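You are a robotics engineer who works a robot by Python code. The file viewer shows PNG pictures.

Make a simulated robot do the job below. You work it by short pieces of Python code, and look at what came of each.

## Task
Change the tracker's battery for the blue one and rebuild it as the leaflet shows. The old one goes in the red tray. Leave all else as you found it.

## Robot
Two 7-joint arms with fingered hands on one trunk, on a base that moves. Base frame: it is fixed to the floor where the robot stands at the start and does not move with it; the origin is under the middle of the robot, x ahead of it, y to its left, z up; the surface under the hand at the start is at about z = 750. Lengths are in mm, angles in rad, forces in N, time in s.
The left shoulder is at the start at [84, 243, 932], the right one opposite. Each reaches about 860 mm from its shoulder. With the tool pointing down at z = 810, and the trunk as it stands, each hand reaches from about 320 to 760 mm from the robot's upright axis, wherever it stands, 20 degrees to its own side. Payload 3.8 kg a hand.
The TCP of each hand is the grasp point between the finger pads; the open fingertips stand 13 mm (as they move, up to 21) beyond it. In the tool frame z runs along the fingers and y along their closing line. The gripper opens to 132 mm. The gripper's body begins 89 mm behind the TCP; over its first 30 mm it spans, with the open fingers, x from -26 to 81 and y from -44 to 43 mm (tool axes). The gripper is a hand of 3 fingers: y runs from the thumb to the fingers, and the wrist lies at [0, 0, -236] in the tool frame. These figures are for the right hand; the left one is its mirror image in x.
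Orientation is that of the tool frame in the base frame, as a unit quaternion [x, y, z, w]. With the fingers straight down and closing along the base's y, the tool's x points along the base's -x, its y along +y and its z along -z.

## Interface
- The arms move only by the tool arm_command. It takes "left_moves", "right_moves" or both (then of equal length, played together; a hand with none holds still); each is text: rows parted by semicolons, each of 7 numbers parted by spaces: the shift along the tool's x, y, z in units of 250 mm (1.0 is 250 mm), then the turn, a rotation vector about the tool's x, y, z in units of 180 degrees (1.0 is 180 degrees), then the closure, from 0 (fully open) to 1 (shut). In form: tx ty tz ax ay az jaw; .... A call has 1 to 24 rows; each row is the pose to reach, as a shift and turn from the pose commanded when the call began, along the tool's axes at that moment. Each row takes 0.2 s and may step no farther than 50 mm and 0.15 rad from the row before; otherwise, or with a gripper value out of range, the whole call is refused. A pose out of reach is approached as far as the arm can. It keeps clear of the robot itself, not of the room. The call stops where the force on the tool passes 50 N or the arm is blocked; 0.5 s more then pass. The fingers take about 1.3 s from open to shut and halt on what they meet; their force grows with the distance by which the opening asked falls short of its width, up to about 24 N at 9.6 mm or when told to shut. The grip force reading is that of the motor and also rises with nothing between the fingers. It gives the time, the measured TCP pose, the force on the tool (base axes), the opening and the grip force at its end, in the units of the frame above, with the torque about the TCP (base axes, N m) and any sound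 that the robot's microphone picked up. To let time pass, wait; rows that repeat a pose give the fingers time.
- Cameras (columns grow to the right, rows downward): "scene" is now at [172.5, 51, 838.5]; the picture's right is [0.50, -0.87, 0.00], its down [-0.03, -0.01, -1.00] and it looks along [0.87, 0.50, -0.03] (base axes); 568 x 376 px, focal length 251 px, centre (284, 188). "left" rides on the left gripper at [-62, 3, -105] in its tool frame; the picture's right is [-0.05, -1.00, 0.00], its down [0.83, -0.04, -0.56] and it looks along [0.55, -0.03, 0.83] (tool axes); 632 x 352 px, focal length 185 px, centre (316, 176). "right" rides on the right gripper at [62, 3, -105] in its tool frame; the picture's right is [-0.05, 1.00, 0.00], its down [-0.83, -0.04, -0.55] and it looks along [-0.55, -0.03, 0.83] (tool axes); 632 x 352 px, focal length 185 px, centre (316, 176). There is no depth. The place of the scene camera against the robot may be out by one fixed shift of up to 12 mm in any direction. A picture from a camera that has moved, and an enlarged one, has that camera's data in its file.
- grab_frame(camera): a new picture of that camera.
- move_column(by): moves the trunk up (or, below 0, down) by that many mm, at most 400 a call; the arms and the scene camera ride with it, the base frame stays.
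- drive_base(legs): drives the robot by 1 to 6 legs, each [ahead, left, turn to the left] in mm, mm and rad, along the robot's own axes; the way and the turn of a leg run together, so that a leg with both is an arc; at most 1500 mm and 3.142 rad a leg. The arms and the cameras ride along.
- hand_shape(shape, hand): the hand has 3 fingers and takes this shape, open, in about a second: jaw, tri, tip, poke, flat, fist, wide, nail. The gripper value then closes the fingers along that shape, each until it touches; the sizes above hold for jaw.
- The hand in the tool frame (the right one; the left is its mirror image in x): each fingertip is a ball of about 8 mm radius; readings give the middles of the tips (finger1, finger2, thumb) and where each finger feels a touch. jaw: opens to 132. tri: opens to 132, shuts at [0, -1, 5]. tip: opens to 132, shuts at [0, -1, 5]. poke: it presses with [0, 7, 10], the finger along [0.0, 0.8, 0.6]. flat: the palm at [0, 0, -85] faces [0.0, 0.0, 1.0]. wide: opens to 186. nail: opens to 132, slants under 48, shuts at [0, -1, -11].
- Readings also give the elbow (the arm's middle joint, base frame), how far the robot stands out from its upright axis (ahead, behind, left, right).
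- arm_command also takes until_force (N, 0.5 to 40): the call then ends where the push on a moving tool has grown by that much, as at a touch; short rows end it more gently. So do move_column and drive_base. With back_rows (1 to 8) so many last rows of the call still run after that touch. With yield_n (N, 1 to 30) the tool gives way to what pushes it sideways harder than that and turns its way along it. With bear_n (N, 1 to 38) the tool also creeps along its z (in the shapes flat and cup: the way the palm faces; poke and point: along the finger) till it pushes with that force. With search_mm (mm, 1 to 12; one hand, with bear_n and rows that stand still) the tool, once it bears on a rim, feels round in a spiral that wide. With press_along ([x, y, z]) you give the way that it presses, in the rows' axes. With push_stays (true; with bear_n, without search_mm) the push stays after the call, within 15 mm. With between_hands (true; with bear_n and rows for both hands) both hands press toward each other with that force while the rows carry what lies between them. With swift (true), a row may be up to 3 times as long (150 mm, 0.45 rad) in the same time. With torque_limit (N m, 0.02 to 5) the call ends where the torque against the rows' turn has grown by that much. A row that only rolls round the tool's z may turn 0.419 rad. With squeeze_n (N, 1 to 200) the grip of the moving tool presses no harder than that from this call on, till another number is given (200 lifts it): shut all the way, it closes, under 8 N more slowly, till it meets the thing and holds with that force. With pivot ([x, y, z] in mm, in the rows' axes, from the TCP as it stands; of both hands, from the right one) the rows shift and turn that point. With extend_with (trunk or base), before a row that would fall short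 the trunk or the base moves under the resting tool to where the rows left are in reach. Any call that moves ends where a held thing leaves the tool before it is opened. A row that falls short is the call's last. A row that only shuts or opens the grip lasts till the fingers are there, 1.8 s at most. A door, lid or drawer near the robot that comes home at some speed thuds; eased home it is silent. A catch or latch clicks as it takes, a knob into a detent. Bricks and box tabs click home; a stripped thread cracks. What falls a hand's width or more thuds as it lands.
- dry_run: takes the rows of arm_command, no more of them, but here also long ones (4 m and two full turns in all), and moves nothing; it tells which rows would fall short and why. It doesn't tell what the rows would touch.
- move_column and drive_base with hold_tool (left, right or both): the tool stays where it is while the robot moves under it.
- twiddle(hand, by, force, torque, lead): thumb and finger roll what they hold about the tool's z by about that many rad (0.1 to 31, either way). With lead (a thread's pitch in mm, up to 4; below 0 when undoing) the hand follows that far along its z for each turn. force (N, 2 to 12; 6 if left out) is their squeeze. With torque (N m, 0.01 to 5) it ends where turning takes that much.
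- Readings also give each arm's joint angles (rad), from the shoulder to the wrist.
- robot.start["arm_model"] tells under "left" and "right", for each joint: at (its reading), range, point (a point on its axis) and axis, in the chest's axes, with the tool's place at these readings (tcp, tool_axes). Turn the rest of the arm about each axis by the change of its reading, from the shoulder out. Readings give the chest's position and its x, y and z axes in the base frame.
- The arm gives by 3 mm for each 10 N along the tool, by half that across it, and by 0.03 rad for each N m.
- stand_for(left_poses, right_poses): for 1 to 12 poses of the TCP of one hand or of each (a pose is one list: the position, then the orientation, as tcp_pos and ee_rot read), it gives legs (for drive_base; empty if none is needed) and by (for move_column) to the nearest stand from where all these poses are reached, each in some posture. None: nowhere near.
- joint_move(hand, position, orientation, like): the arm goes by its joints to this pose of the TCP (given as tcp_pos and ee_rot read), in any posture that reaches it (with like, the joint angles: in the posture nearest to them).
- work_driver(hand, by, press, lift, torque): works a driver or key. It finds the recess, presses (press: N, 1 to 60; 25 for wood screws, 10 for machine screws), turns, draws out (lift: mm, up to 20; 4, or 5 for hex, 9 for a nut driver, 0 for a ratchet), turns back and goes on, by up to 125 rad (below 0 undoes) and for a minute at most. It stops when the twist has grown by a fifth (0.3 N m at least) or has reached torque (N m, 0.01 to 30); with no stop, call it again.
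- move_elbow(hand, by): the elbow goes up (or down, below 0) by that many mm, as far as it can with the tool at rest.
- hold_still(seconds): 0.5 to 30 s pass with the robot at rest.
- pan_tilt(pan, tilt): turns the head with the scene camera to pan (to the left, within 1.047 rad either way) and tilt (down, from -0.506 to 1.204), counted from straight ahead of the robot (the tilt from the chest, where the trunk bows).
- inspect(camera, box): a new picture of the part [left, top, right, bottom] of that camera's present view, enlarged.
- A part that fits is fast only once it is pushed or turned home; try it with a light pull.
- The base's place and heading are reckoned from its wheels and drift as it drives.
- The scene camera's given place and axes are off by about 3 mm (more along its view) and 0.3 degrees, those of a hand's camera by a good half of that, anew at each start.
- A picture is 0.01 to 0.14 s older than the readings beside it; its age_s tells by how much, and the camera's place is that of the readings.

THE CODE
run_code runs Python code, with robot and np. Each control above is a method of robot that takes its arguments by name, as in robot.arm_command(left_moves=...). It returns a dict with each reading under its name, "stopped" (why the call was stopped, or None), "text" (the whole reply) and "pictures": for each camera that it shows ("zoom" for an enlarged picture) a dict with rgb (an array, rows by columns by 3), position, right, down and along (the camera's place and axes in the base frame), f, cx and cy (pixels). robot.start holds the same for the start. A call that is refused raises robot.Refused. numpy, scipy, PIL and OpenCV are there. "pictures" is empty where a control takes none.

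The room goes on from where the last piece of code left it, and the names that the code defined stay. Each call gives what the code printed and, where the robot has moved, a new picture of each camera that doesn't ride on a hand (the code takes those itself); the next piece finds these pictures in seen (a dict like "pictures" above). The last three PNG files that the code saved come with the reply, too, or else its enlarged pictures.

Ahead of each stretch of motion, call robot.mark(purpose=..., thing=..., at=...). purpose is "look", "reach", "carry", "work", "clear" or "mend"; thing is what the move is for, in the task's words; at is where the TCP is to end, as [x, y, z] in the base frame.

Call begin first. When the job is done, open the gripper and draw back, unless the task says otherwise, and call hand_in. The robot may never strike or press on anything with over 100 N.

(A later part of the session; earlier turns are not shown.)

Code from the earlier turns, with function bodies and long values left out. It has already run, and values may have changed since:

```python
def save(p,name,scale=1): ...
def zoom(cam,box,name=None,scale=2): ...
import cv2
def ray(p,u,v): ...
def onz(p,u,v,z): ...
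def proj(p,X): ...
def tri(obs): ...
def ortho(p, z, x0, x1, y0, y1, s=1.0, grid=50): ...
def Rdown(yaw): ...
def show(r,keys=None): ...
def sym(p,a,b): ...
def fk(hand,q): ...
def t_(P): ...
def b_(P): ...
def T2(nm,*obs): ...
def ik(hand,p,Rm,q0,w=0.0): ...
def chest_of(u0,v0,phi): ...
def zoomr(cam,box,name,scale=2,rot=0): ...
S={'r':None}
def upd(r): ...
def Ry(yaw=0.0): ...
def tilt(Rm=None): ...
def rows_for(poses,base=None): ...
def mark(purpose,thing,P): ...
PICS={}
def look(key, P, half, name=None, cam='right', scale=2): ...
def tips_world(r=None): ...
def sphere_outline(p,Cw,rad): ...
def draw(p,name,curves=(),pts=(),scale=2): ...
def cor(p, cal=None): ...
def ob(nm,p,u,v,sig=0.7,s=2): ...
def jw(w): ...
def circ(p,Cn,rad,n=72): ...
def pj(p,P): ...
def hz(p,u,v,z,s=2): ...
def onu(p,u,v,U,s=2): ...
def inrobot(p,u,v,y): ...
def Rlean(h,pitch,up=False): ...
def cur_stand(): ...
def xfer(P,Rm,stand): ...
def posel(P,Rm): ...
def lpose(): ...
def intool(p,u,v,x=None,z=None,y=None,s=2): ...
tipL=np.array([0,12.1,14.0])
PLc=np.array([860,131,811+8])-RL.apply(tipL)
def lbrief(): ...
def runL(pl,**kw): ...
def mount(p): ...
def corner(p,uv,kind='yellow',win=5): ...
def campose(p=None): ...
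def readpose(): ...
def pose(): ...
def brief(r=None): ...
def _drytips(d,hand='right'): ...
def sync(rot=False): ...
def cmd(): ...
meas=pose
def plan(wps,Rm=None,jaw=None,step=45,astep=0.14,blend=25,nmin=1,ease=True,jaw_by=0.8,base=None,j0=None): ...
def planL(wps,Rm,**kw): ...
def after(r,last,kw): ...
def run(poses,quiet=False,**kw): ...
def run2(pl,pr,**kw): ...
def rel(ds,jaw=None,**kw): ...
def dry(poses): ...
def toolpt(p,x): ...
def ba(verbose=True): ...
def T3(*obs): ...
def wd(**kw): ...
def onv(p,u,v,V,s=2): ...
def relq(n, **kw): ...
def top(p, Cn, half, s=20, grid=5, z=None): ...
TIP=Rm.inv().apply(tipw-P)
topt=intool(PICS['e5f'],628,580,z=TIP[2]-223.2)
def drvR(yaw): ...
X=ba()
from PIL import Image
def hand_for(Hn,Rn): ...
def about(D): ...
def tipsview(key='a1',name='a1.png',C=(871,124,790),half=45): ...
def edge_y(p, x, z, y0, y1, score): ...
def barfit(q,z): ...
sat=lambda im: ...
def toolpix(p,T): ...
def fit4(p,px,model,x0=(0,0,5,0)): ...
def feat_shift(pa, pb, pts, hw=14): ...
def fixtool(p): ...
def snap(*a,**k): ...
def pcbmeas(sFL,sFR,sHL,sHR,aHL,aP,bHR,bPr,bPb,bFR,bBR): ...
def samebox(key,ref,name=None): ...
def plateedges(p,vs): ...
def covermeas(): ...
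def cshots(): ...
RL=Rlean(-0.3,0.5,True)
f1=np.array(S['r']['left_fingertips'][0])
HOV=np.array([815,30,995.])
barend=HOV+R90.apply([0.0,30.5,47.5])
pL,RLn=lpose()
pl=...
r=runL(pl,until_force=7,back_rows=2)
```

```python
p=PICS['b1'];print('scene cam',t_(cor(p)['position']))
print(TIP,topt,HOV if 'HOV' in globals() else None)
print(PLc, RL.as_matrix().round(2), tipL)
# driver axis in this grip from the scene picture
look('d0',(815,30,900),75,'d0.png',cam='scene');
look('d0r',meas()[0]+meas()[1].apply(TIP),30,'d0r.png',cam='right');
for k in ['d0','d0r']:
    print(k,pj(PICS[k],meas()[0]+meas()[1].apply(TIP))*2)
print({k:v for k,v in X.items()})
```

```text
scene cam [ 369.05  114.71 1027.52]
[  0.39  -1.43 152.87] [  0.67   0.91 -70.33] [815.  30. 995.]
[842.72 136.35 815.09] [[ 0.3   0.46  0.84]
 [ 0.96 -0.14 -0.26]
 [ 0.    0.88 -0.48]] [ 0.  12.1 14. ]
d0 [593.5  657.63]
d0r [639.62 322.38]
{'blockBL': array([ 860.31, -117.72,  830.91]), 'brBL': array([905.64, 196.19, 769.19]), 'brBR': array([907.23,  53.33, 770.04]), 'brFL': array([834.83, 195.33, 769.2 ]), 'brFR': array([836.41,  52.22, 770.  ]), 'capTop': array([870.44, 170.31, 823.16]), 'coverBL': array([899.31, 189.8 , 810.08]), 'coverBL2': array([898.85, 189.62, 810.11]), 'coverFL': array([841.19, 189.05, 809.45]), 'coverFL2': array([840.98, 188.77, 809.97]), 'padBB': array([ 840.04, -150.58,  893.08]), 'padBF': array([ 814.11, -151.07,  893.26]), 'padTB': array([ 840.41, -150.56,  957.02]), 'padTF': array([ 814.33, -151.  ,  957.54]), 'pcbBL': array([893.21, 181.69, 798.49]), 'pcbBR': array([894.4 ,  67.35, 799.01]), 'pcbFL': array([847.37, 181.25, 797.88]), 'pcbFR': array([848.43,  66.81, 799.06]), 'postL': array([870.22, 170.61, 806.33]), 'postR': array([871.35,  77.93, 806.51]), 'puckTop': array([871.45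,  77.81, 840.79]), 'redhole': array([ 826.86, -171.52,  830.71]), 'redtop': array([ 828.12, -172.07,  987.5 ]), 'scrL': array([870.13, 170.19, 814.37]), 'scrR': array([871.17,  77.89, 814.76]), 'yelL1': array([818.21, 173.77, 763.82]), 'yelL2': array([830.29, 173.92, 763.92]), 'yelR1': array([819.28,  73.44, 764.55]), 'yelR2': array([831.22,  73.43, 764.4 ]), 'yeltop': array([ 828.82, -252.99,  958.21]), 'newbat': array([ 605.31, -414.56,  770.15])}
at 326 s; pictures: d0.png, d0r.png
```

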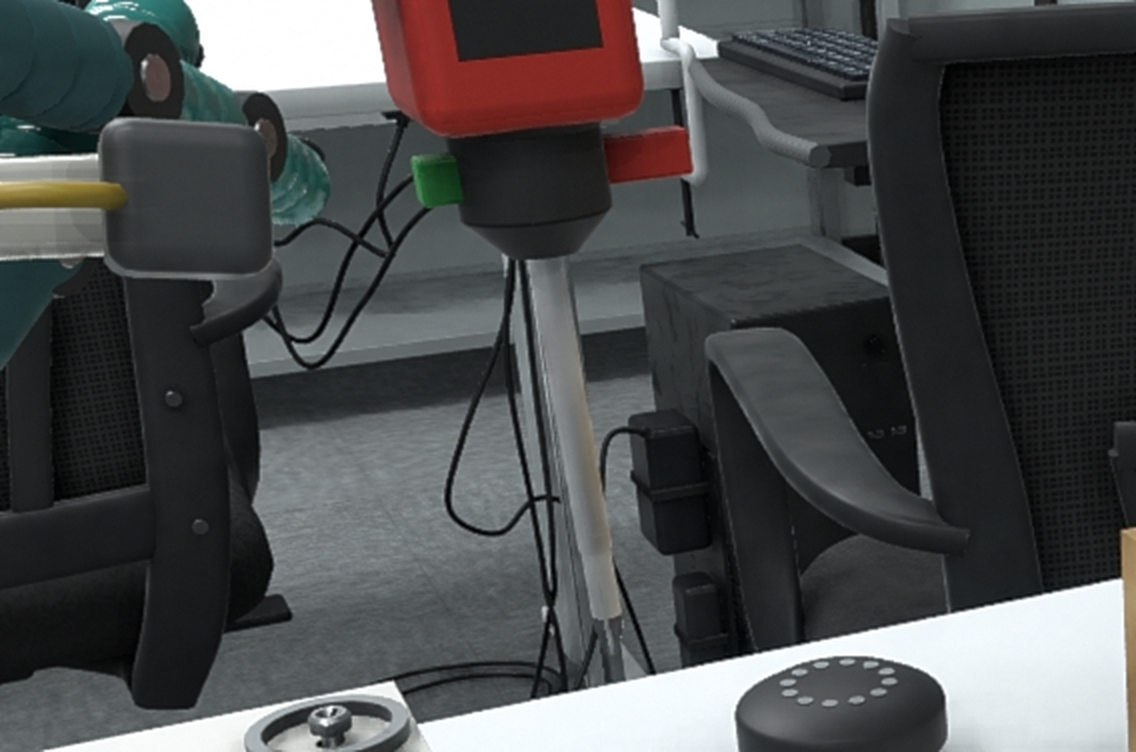

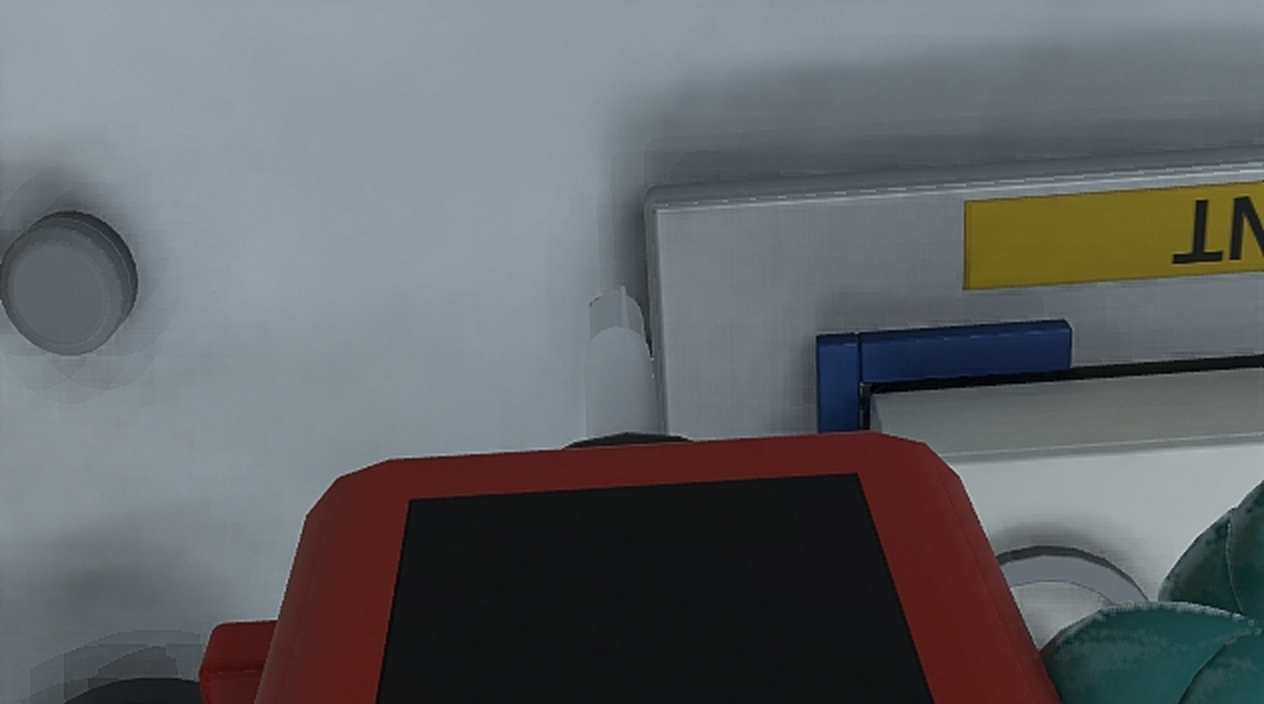

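```python
P,e=T3((PICS['d0'],613,682),(PICS['d0r'],612,290));print(P,e)
Pm,Rm=meas();print(Rm.inv().apply(P-Pm))
look('d1',P+[0,0,10],20,'d1.png',cam='scene');
look('d2',(815,30,1030),60,'d2.png',cam='scene');
snap('d2r',[200,150,450,300],'d2r.png',cam='right');
```

```text
[812.65  26.1  836.87] [0.03, 0.03]
[  2.78  -4.36 158.32]
at 326 s; pictures: d1.png, d2.png, d2r.png
```

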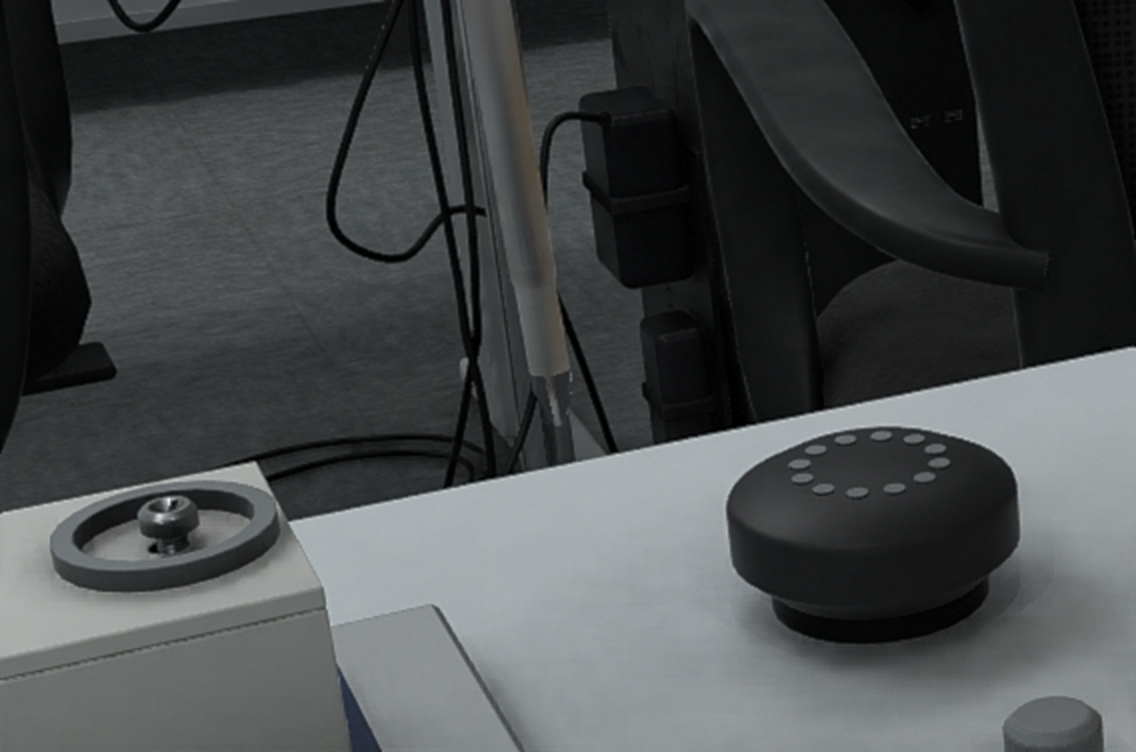

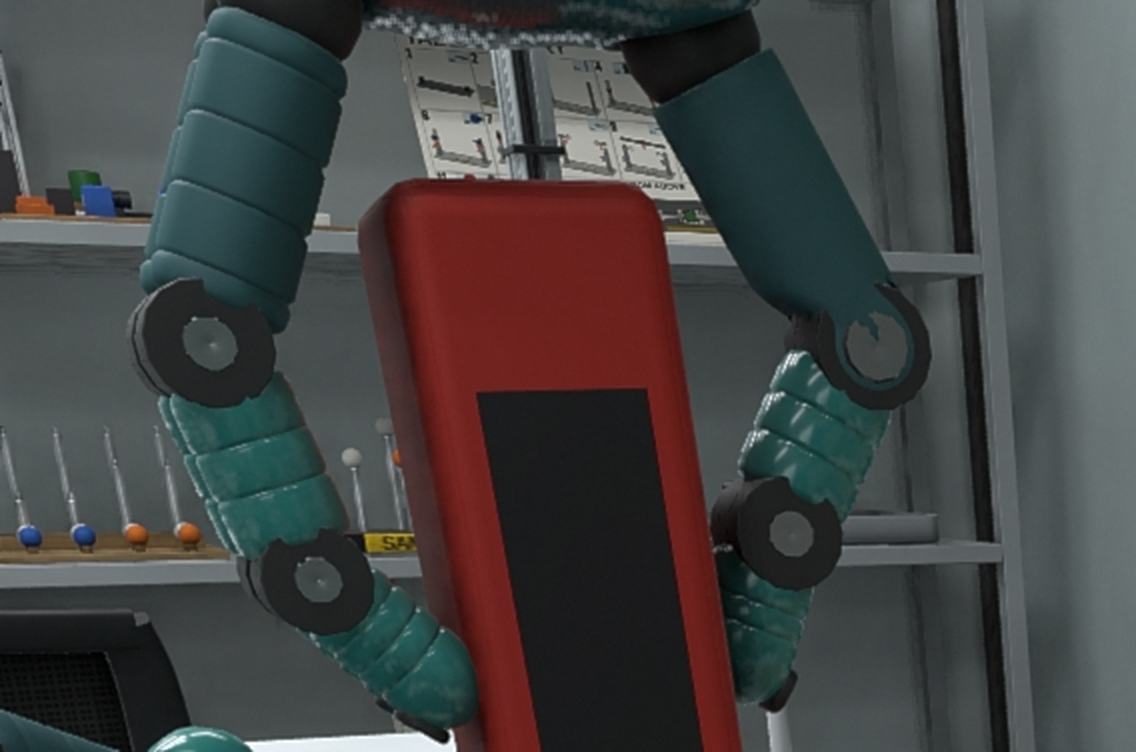

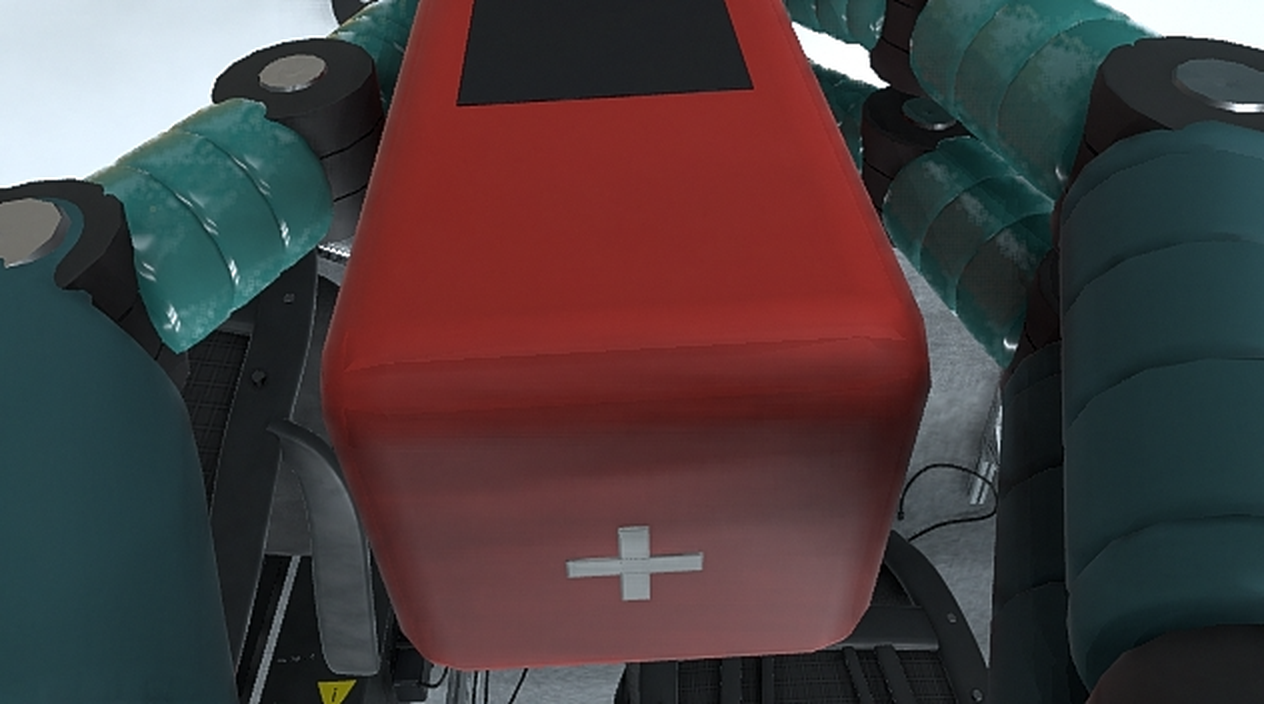

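```python
Pm,Rm=meas()
for a in [(557,428),(552,375)]:
    for b in [(612,290),(615,330)]:
        P,e=T3((PICS['d1'],)+a,(PICS['d0r'],)+b);print(a,b,P,e,Rm.inv().apply(P-Pm))
print('top',intool(PICS['d2r'],635,564,z=-70.3))
p=PICS['d1'];im=cv2.resize(np.ascontiguousarray(p['rgb'][130:260,220:340]),None,fx=6,fy=6,interpolation=cv2.INTER_CUBIC)
Image.fromarray(np.clip(im.astype(float)*1.8,0,255).astype(np.uint8)).save('e1.png')
p=PICS['d0r'];im=cv2.resize(np.ascontiguousarray(p['rgb'][120:230,260:360]),None,fx=7,fy=7,interpolation=cv2.INTER_CUBIC)
Image.fromarray(np.clip((im.astype(float)-90)*3,0,255).astype(np.uint8)).save('e2.png')
```

```text
(557, 428) (612, 290) [811.23  26.1  843.34] [0.13, 0.13] [  4.22  -4.37 151.85]
(557, 428) (615, 330) [815.79  25.66 841.49] [0.6, 0.6] [ -0.35  -4.79 153.69]
(552, 375) (612, 290) [809.16  26.29 852.97] [0.17, 0.17] [  6.32  -4.19 142.23]
(552, 375) (615, 330) [813.52  25.88 851.29] [0.63, 0.63] [  1.95  -4.59 143.89]
top [ -0.96   1.66 -70.3 ]
at 326 s; pictures: e1.png, e2.png
```

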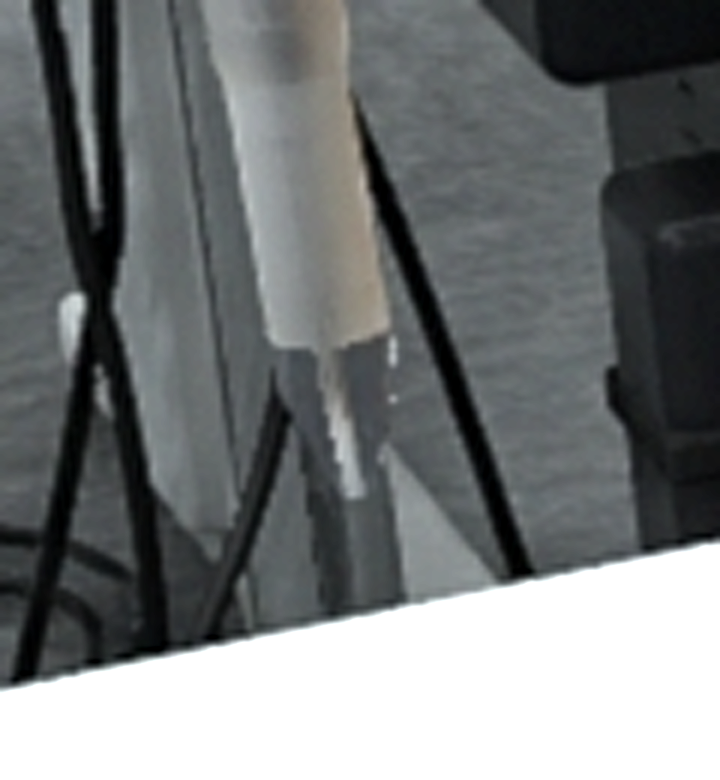

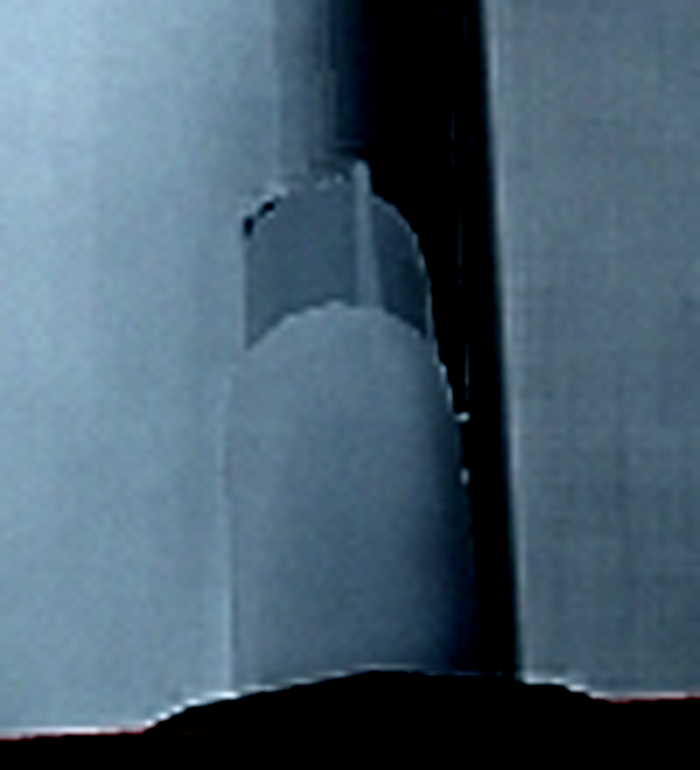

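```python
print(intool(PICS['d0r'],616,326,z=142.5))
TIP=np.array([-0.2,-4.5,152.5]);topt=np.array([-0.96,1.66,-70.3])
Rd=drvR(0.40);sL=np.array([870.3,170.35,817.3])
Pf=sL+[0,0,6]-Rd.apply(TIP);print(Pf)
pr=plan([[850,70,995],Pf+[0,-12,12],Pf],Rd,nmin=14,blend=30)
pl=planL([[775,150,932],[755,235,890]],RL,nmin=len(pr)-3,blend=40)
pl=pl+[pl[-1]]*(len(pr)-len(pl));print(len(pl),len(pr))
print(robot.dry_run(left_moves=rows_for(pl,lpose()),right_moves=rows_for(pr,cmd()))['text'])
for (a,Ra,_),(b,Rb,_) in zip(pl,pr): print((a+Ra.apply(f1)).round(0),b.round(0),(b+Rb.apply(TIP)).round(0))
```

```text
[  2.05  -3.66 142.5 ]
[870.28 171.12 975.86]
14 14
every row is in reach
left fingertips at the last pose, as now bent (base frame): [[644.0, 476.0, 896.0], [640.0, 500.0, 895.0], [634.0, 488.0, 927.0]]
right fingertips at the last pose, as now bent (base frame): [[764.0, 494.0, 972.0], [781.0, 477.0, 972.0], [734.0, 449.0, 972.0]]
[812.  78. 945.] [818.  34. 995.] [818.  29. 842.]
[806.  90. 944.] [825.  41. 995.] [825.  37. 842.]
[799. 106. 942.] [834.  51. 995.] [833.  47. 842.]
[792. 123. 938.] [842.  62. 995.] [841.  58. 842.]
[786. 139. 933.] [848.  74. 994.] [848.  70. 842.]
[782. 156. 926.] [853.  86. 994.] [853.  83. 841.]
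[779. 172. 917.] [857.  99. 993.] [856.  96. 840.]
[776. 188. 909.] [860. 112. 992.] [859. 110. 839.]
[773. 205. 900.] [863. 125. 991.] [862. 123. 838.]
[771. 215. 895.] [865. 138. 990.] [865. 136. 837.]
[770. 218. 893.] [868. 151. 988.] [868. 150. 836.]
[770. 218. 893.] [870. 163. 984.] [870. 162. 831.]
[770. 218. 893.] [870. 169. 978.] [870. 168. 825.]
[770. 218. 893.] [870. 171. 976.] [870. 170. 823.]
at 326 s; pictures: scene
```

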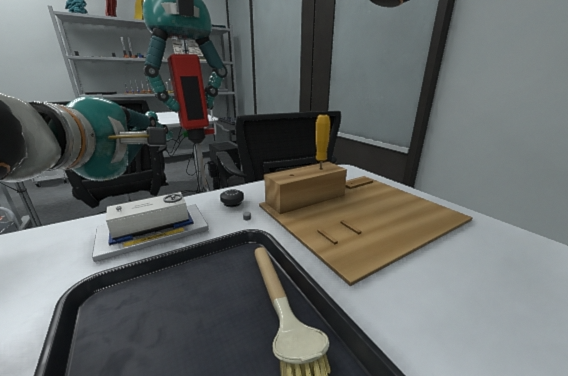

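```python
TIP=np.array([-0.6,-4.2,152.5]);Rd=drvR(0.40);Pf=sL+[0,0,6]-Rd.apply(TIP)
pr=plan([[850,70,995],Pf+[0,-12,12],Pf],Rd,nmin=14,blend=30)
mark('carry','driver to the left screw',Pf)
r=run2(pl,pr)
Pm,Rm=meas();print('tip',Pm+Rm.apply(TIP))
look('f1s',sL+[0,0,6],15,'f1s.png',cam='scene');
look('f1r',sL,15,'f1r.png',cam='right');
```

```text
t 329.2 L [756.92 233.39 891.5 ] tips [[772.1, 216.5, 894.8], [777.4, 239.4, 894.4], [766.4, 230.6, 926.6]] F [-0.6  0.4  0.6] q [1.3, 0.55, -1.176, 1.782, 0.241, -0.899, 1.068] touch None stop None chest [139.5, 198.3, 1148.0] head [-0.899, 0.401]
t 329.2 P [869.38 172.12 973.98] (read [869.7  171.68 973.8 ] ) rot [  3. -23. 401.] F [ 0.2 -0.2 -3.1] T [-0.02 -0.02  0.  ] w 36.2 gf 24.1
    right_fingertips: [[11.9, 26.4, 5.6], [-12.0, 26.2, 4.8], [-0.4, -27.1, 4.3]]
    right_touch: [[11.6, 19.5, 4.9], [-11.9, 19.9, 5.2], [0.5, -21.7, 4.0]]
    right_joint angles: [1.709, 0.71, -0.946, 0.862, 1.339, -1.756, 0.456]
    cmd [870.14 171.2  975.86] meas-cmd [-0.77  0.92 -1.88]
tip [869.   171.07 821.42]
at 329 s; pictures: scene, f1s.png, f1r.png
```

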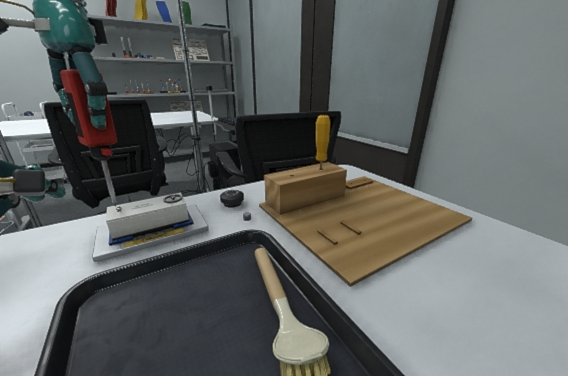

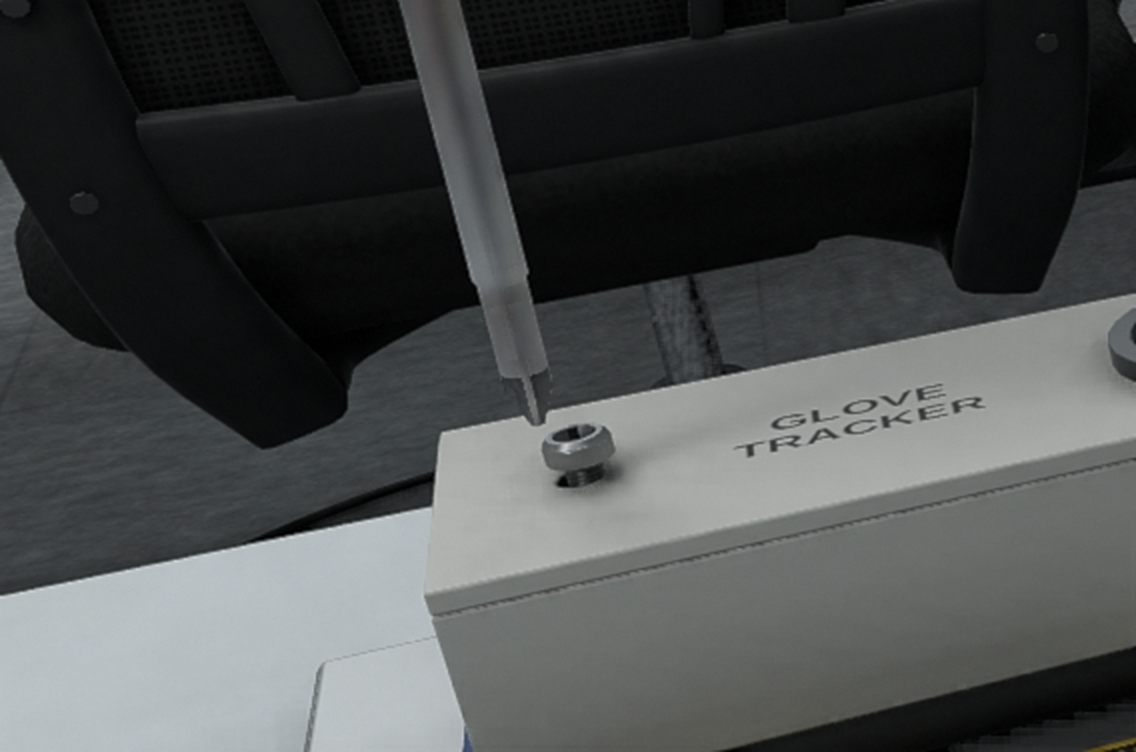

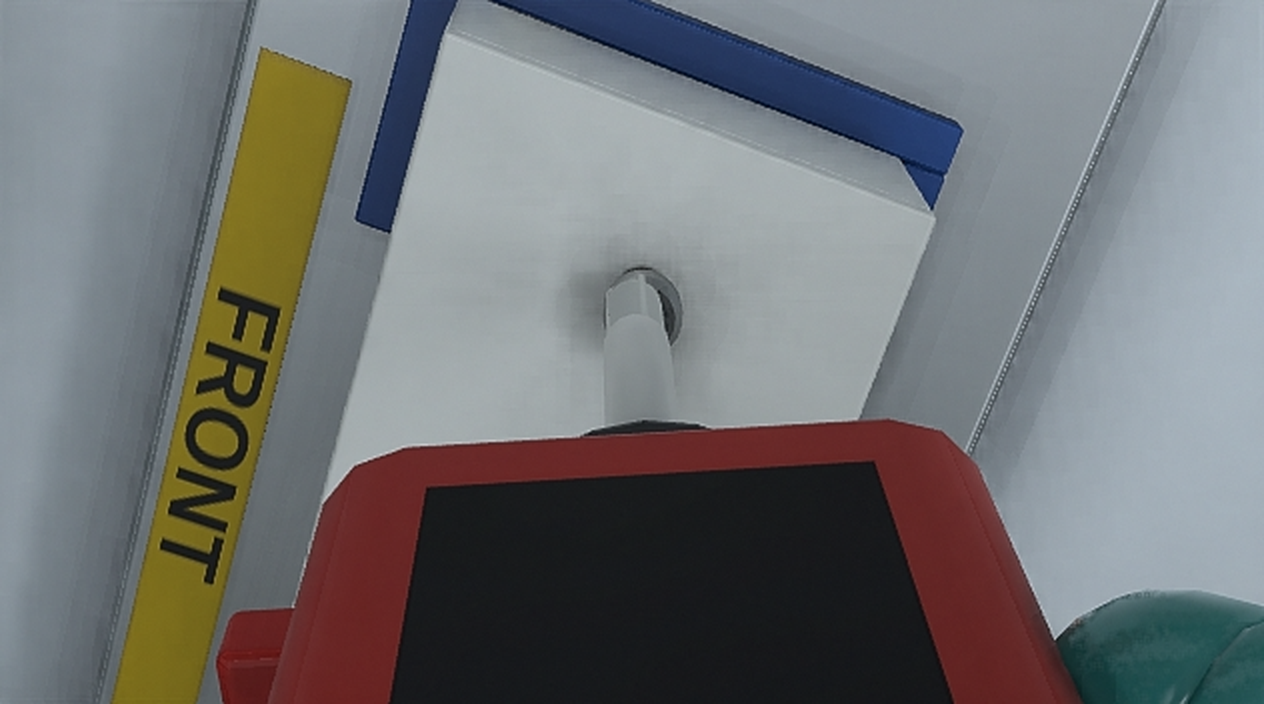

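```python
ps,pr_=PICS['f1s'],PICS['f1r']
def crop(p,c,h,name,k=8,gain=1.0,off=0):
    x,y=int(c[0]/2),int(c[1]/2);im=cv2.resize(np.ascontiguousarray(p['rgb'][y-h:y+h,x-h:x+h]),None,fx=k,fy=k,interpolation=cv2.INTER_CUBIC)
    Image.fromarray(np.clip((im.astype(float)-off)*gain,0,255).astype(np.uint8)).save(name)
    return lambda a,b:((x-h+a/k)*2,(y-h+b/k)*2)
cs=crop(ps,(560,420),45,'e1.png',gain=1.5);cr=crop(pr_,(640,310),45,'e2.png',gain=1.6,off=30)
print('screw',T3((ps,574,433),(pr_,644,306)))
print('shaft end',onu(ps,524,372,869.5),intool(pr_,639,314,z=142.5))
print('tip',onu(ps,539,424,869.5))
```

```text
screw (array([870.25, 171.46, 817.26]), [0.73, 0.73])
shaft end [869.5  174.63 829.05] [  2.02  -3.13 142.5 ]
tip [869.5  174.63 820.33]
at 329 s; pictures: e1.png, e2.png
```

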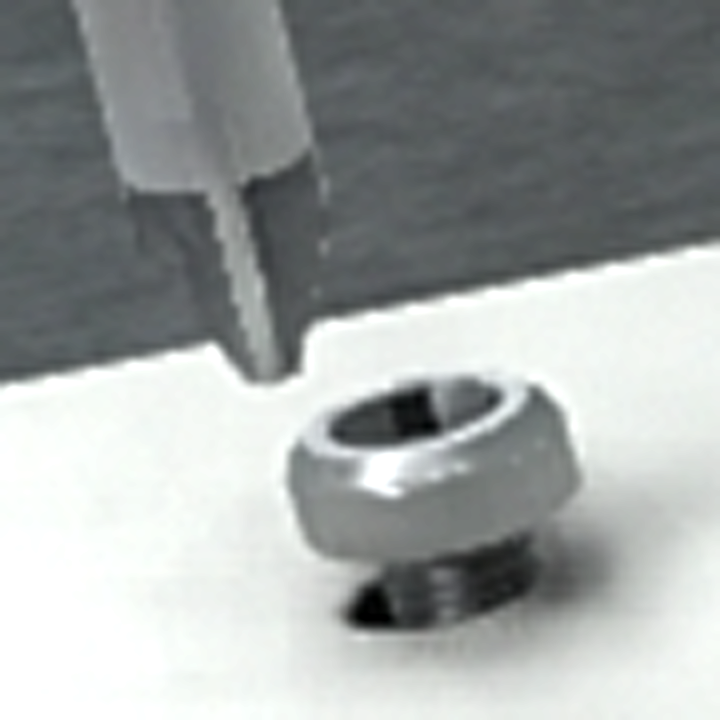

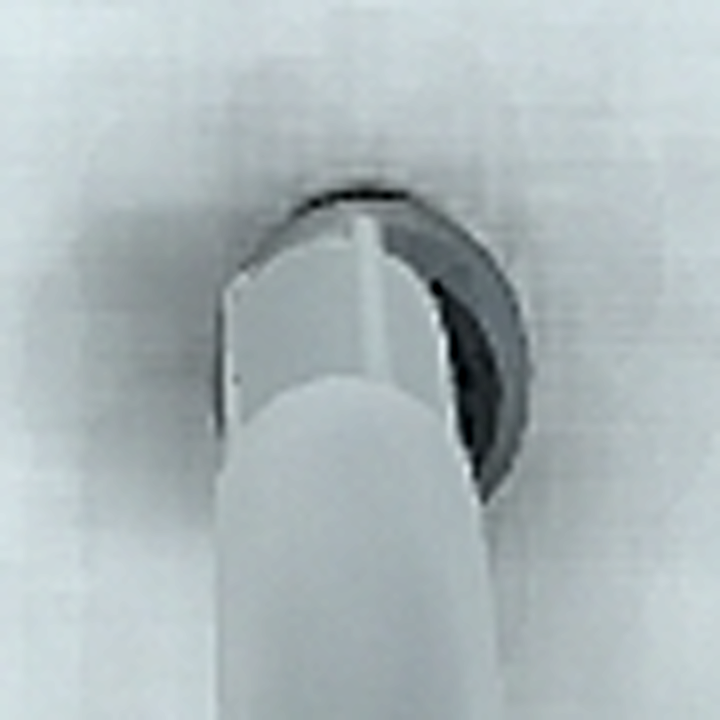

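```python
def solve2(ps,a,pr,b1,b2):
    # point on the scene ray a that lies in the hand camera's plane through pixels b1,b2
    o,d=ray(cor(ps),a[0]/2,a[1]/2);o1,d1=ray(cor(pr),b1[0]/2,b1[1]/2);_,d2=ray(cor(pr),b2[0]/2,b2[1]/2)
    n=np.cross(d1,d2);return t_(o+d*((o1-o)@n)/(d@n))
tipP=solve2(ps,cs(272,378),pr_,cr(338,300),cr(358,720))
scP=solve2(ps,cs(416,413),pr_,cr(373,300),cr(378,420))
print(tipP,scP,scP-tipP)
Pm,Rm=meas();print('in tool',Rm.inv().apply(tipP-Pm))
print(cr(338,300),pj(pr_,tipP)*2,pj(pr_,scP)*2,cr(375,365))
```

```text
[867.97 174.58 820.92] [870.63 170.8  817.28] [ 2.65 -3.78 -3.63]
in tool [  3.03  -3.79 153.01]
(634.5, 295.0) [633.89 286.03] [644.1  319.81] (643.75, 311.25)
at 329 s; pictures: none, as the robot has not moved
```

```python
TIP=np.array([3.0,-3.8,153.0]);Rd=drvR(0.40);sL=np.array([870.6,170.7,817.3])
Pf=sL+[0,0,2.5]-Rd.apply(TIP);print(Pf)
mark('reach','left screw with the driver',Pf)
run(plan([Pf],Rd,nmin=3))
Pm,Rm=meas();print('tip',Pm+Rm.apply(TIP))
ps=samebox('f2s','f1s','f2s.png');pr_=samebox('f2r','f1r','f2r.png')
cs=crop(ps,(560,420),45,'e1.png',gain=1.5);cr=crop(pr_,(640,310),45,'e2.png',gain=1.6,off=30)
```

```text
[870.77 170.46 972.88]
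t 330.2 P [870.74 169.91 972.46] (read [870.2  169.89 973.  ] ) rot [-14. -29. 401.] F [ 0.6  0.3 -3.3] T [0.   0.   0.01] w 36.2 gf 24.0
    right_fingertips: [[11.9, 26.4, 5.6], [-12.0, 26.2, 4.8], [-0.4, -27.1, 4.3]]
    right_touch: [[13.2, 19.8, 5.4], [-11.6, 19.9, 5.2], [-0.4, -22.0, 4.9]]
    right_joint angles: [1.71, 0.707, -0.955, 0.864, 1.328, -1.754, 0.456]
    cmd [870.77 170.46 972.88] meas-cmd [-0.02 -0.55 -0.41]
tip [870.82 170.03 819.39]
at 330 s; pictures: scene, f2r.png, e1.png, e2.png
```

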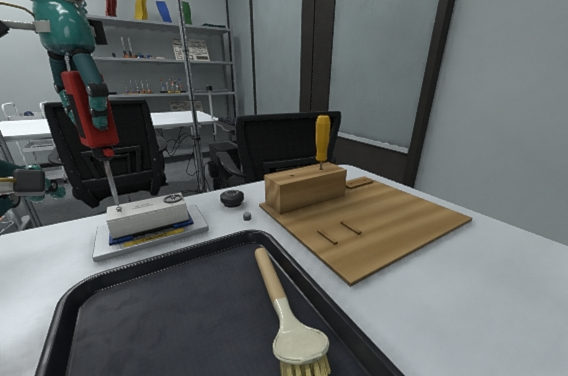

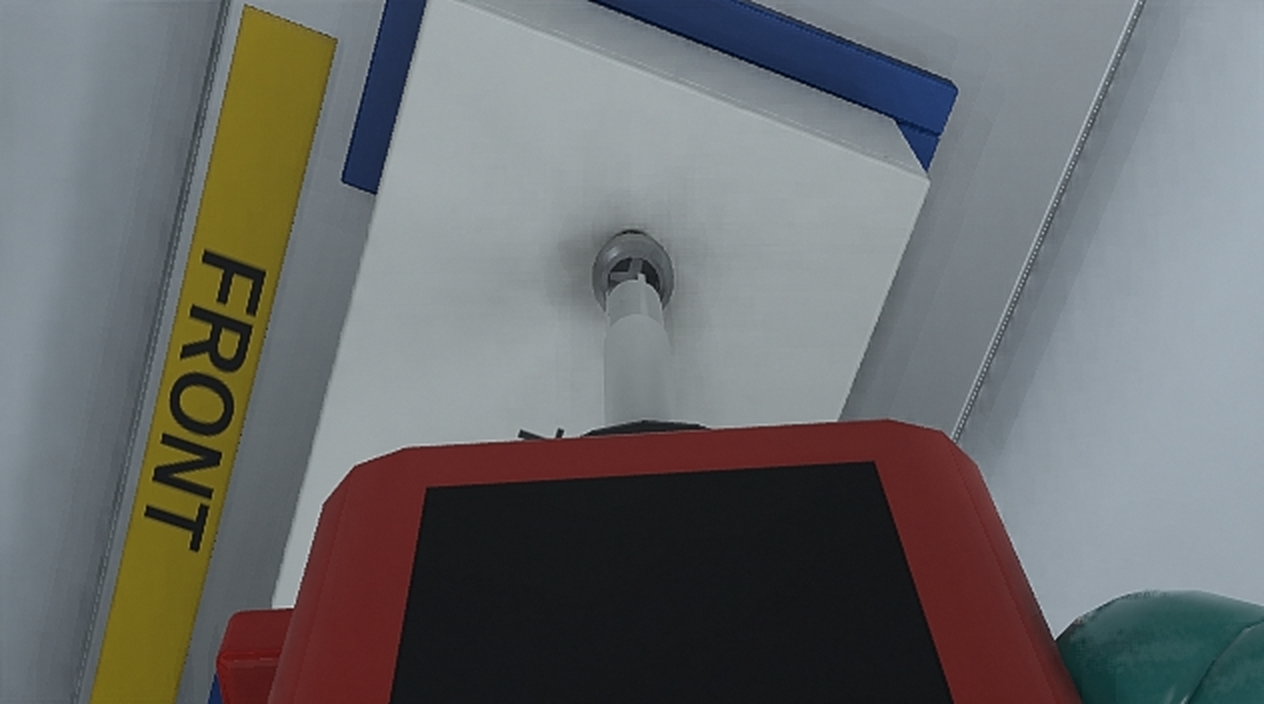

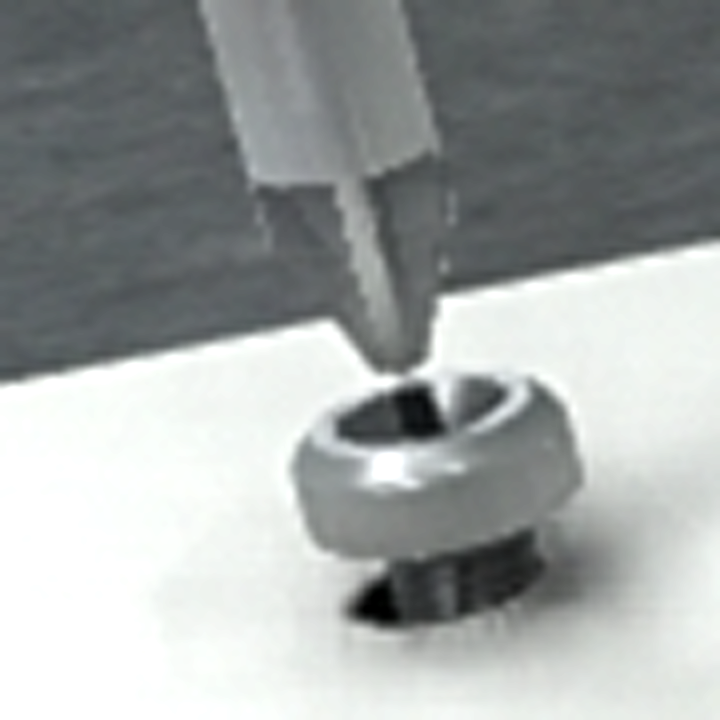

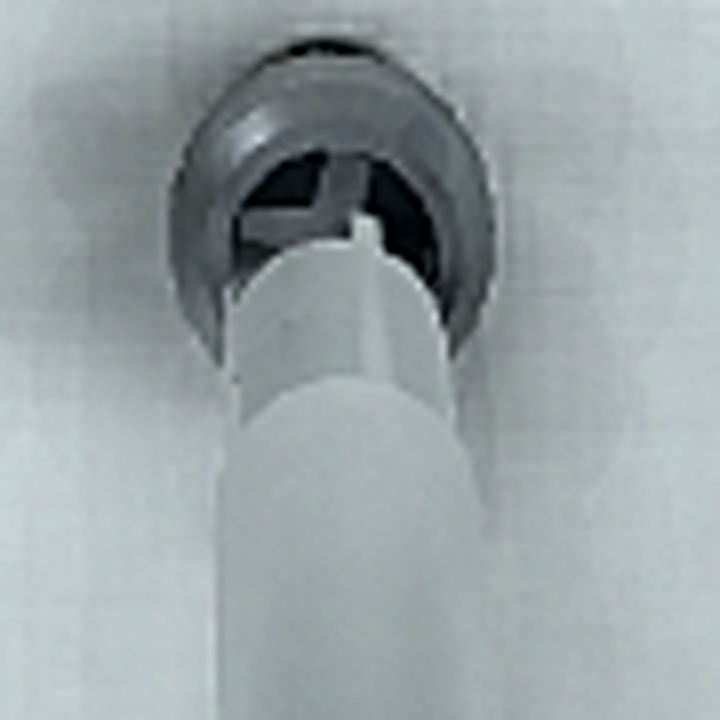

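```python
PL2=PLc+[-4,-11,0]
mark('reach','cover, to hold it down',PL2)
runL(planL([[812,145,850],PL2+[0,0,8]],RL,nmin=8,blend=40))
p0,Rl0=lpose()
look('g0',(860,125,815),40,'g0.png',cam='left');
snap('g0r',[150,60,480,245],'g0r.png',cam='right');
```

```text
t 332.2 L [838.98 126.84 822.  ] tips [[854.3, 110.1, 825.4], [859.4, 133.0, 825.0], [848.3, 124.2, 857.2]] F [-0.3  0.2  0.2] q [1.363, 0.077, -1.21, 1.082, 0.113, -0.661, 1.089] touch None stop None chest [139.6, 198.4, 1147.7] head [-0.899, 0.401]
at 332 s; pictures: scene, g0.png, g0r.png
```

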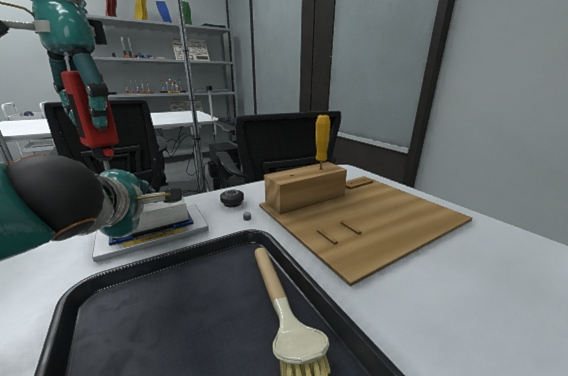

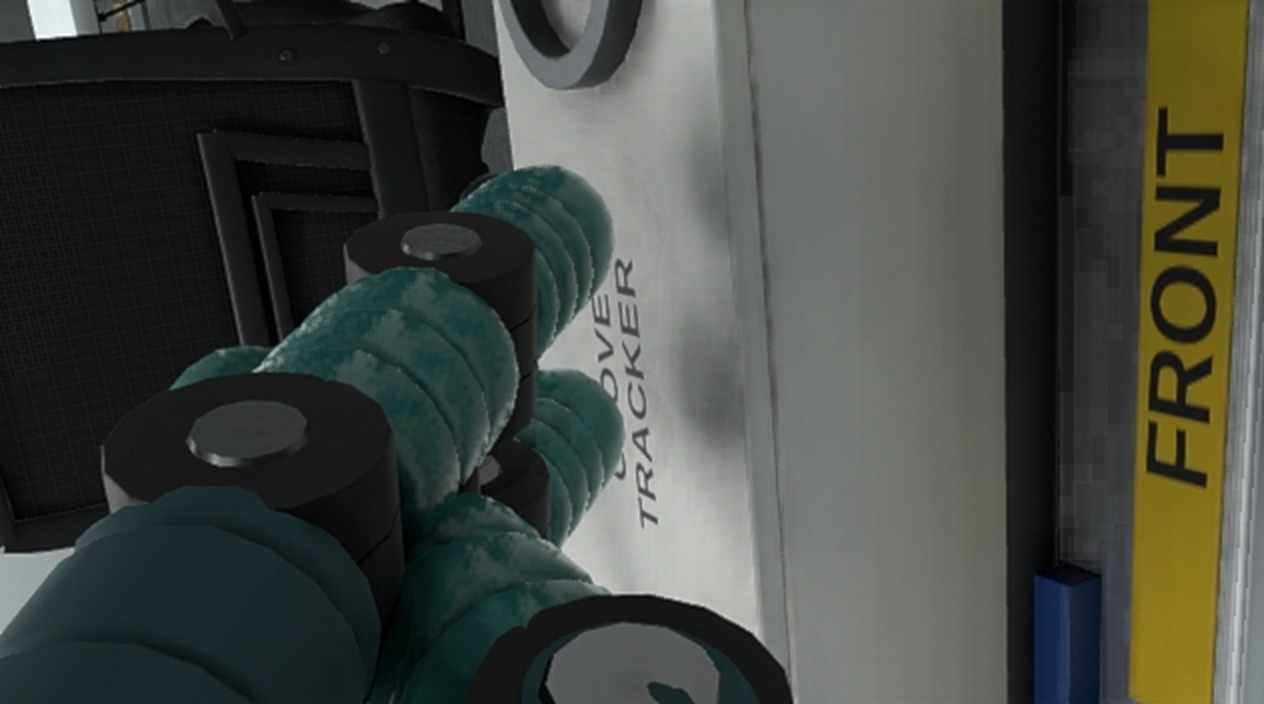

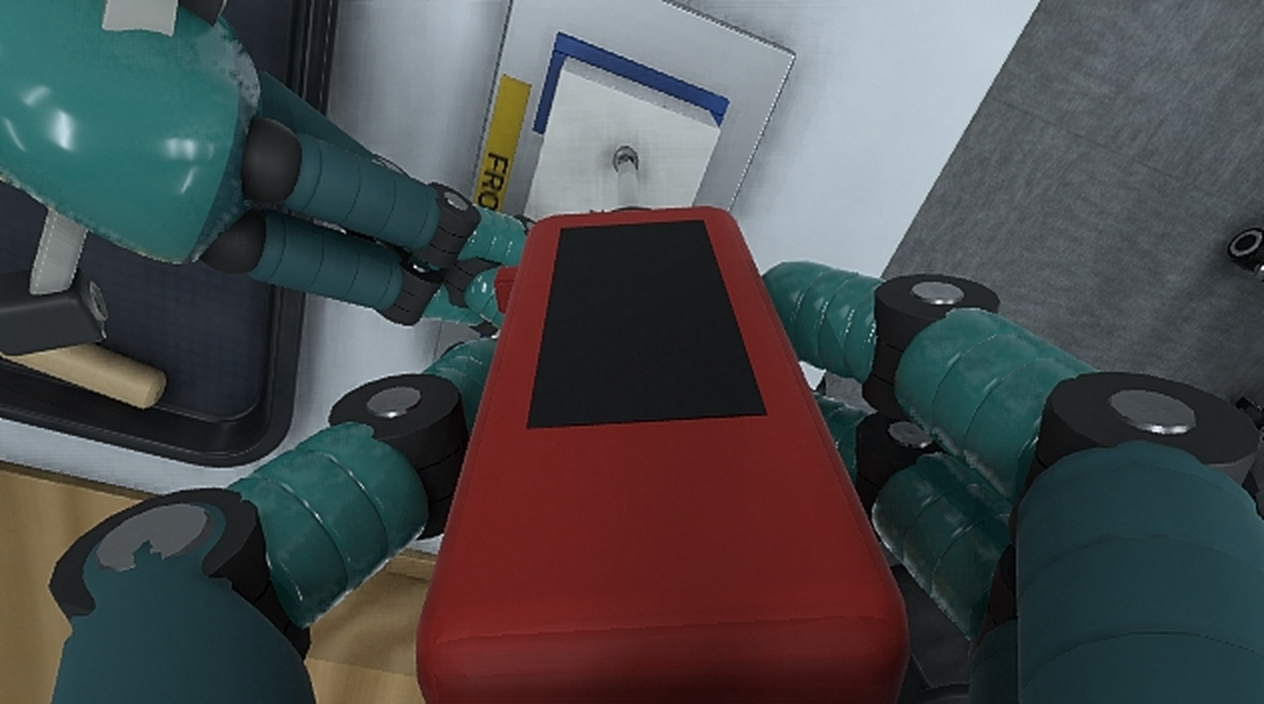

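```python
p0,Rl0=lpose()
mark('work','hold the cover down',p0+[0,0,-7])
pl=[(p0+[0,0,-d],Rl0,0.0) for d in [3,5.5,6,6,6]]
r=runL(pl,bear_n=12,press_along=[float(x) for x in Rl0.inv().apply([0,0,-1])],push_stays=True)
print([l for l in r['text'].split('\n') if 'push' in l or 'heard' in l or 'bear' in l])
brief()
pr_=samebox('f3r','f1r','f3r.png');cr=crop(pr_,(640,310),45,'e2.png',gain=1.6,off=30)
```

```text
t 333.7 L [838.17 125.54 810.1 ] tips [[853.5, 108.6, 815.8], [861.0, 131.2, 815.4], [846.9, 122.8, 847.2]] F [-2.7  2.6 13.9] q [1.332, 0.054, -1.201, 1.038, 0.052, -0.621, 1.11] touch [[-11.0, 8.1, 17.9], [12.1, 8.9, 17.1], None] stop None chest [139.7, 197.3, 1148.2] head [-0.899, 0.401]
[]
t 333.7 P [869.51 171.29 972.2 ] (read [869.85 171.52 972.1 ] ) rot [-13. -27. 402.] F [ 0.   0.4 -3.4] T [-0.02  0.01  0.  ] w 36.2 gf 24.2
    right_mean force: [0.13, 0.07, -2.93]
    right_fingertips: [[11.9, 26.4, 5.6], [-12.0, 26.2, 4.8], [-0.4, -27.1, 4.3]]
    right_touch: [[12.1, 20.4, 4.3], [-12.4, 19.3, 4.3], [-0.2, -23.0, 3.6]]
    right_joint angles: [1.709, 0.707, -0.955, 0.862, 1.328, -1.754, 0.456]
at 334 s; pictures: scene, f3r.png, e2.png
```

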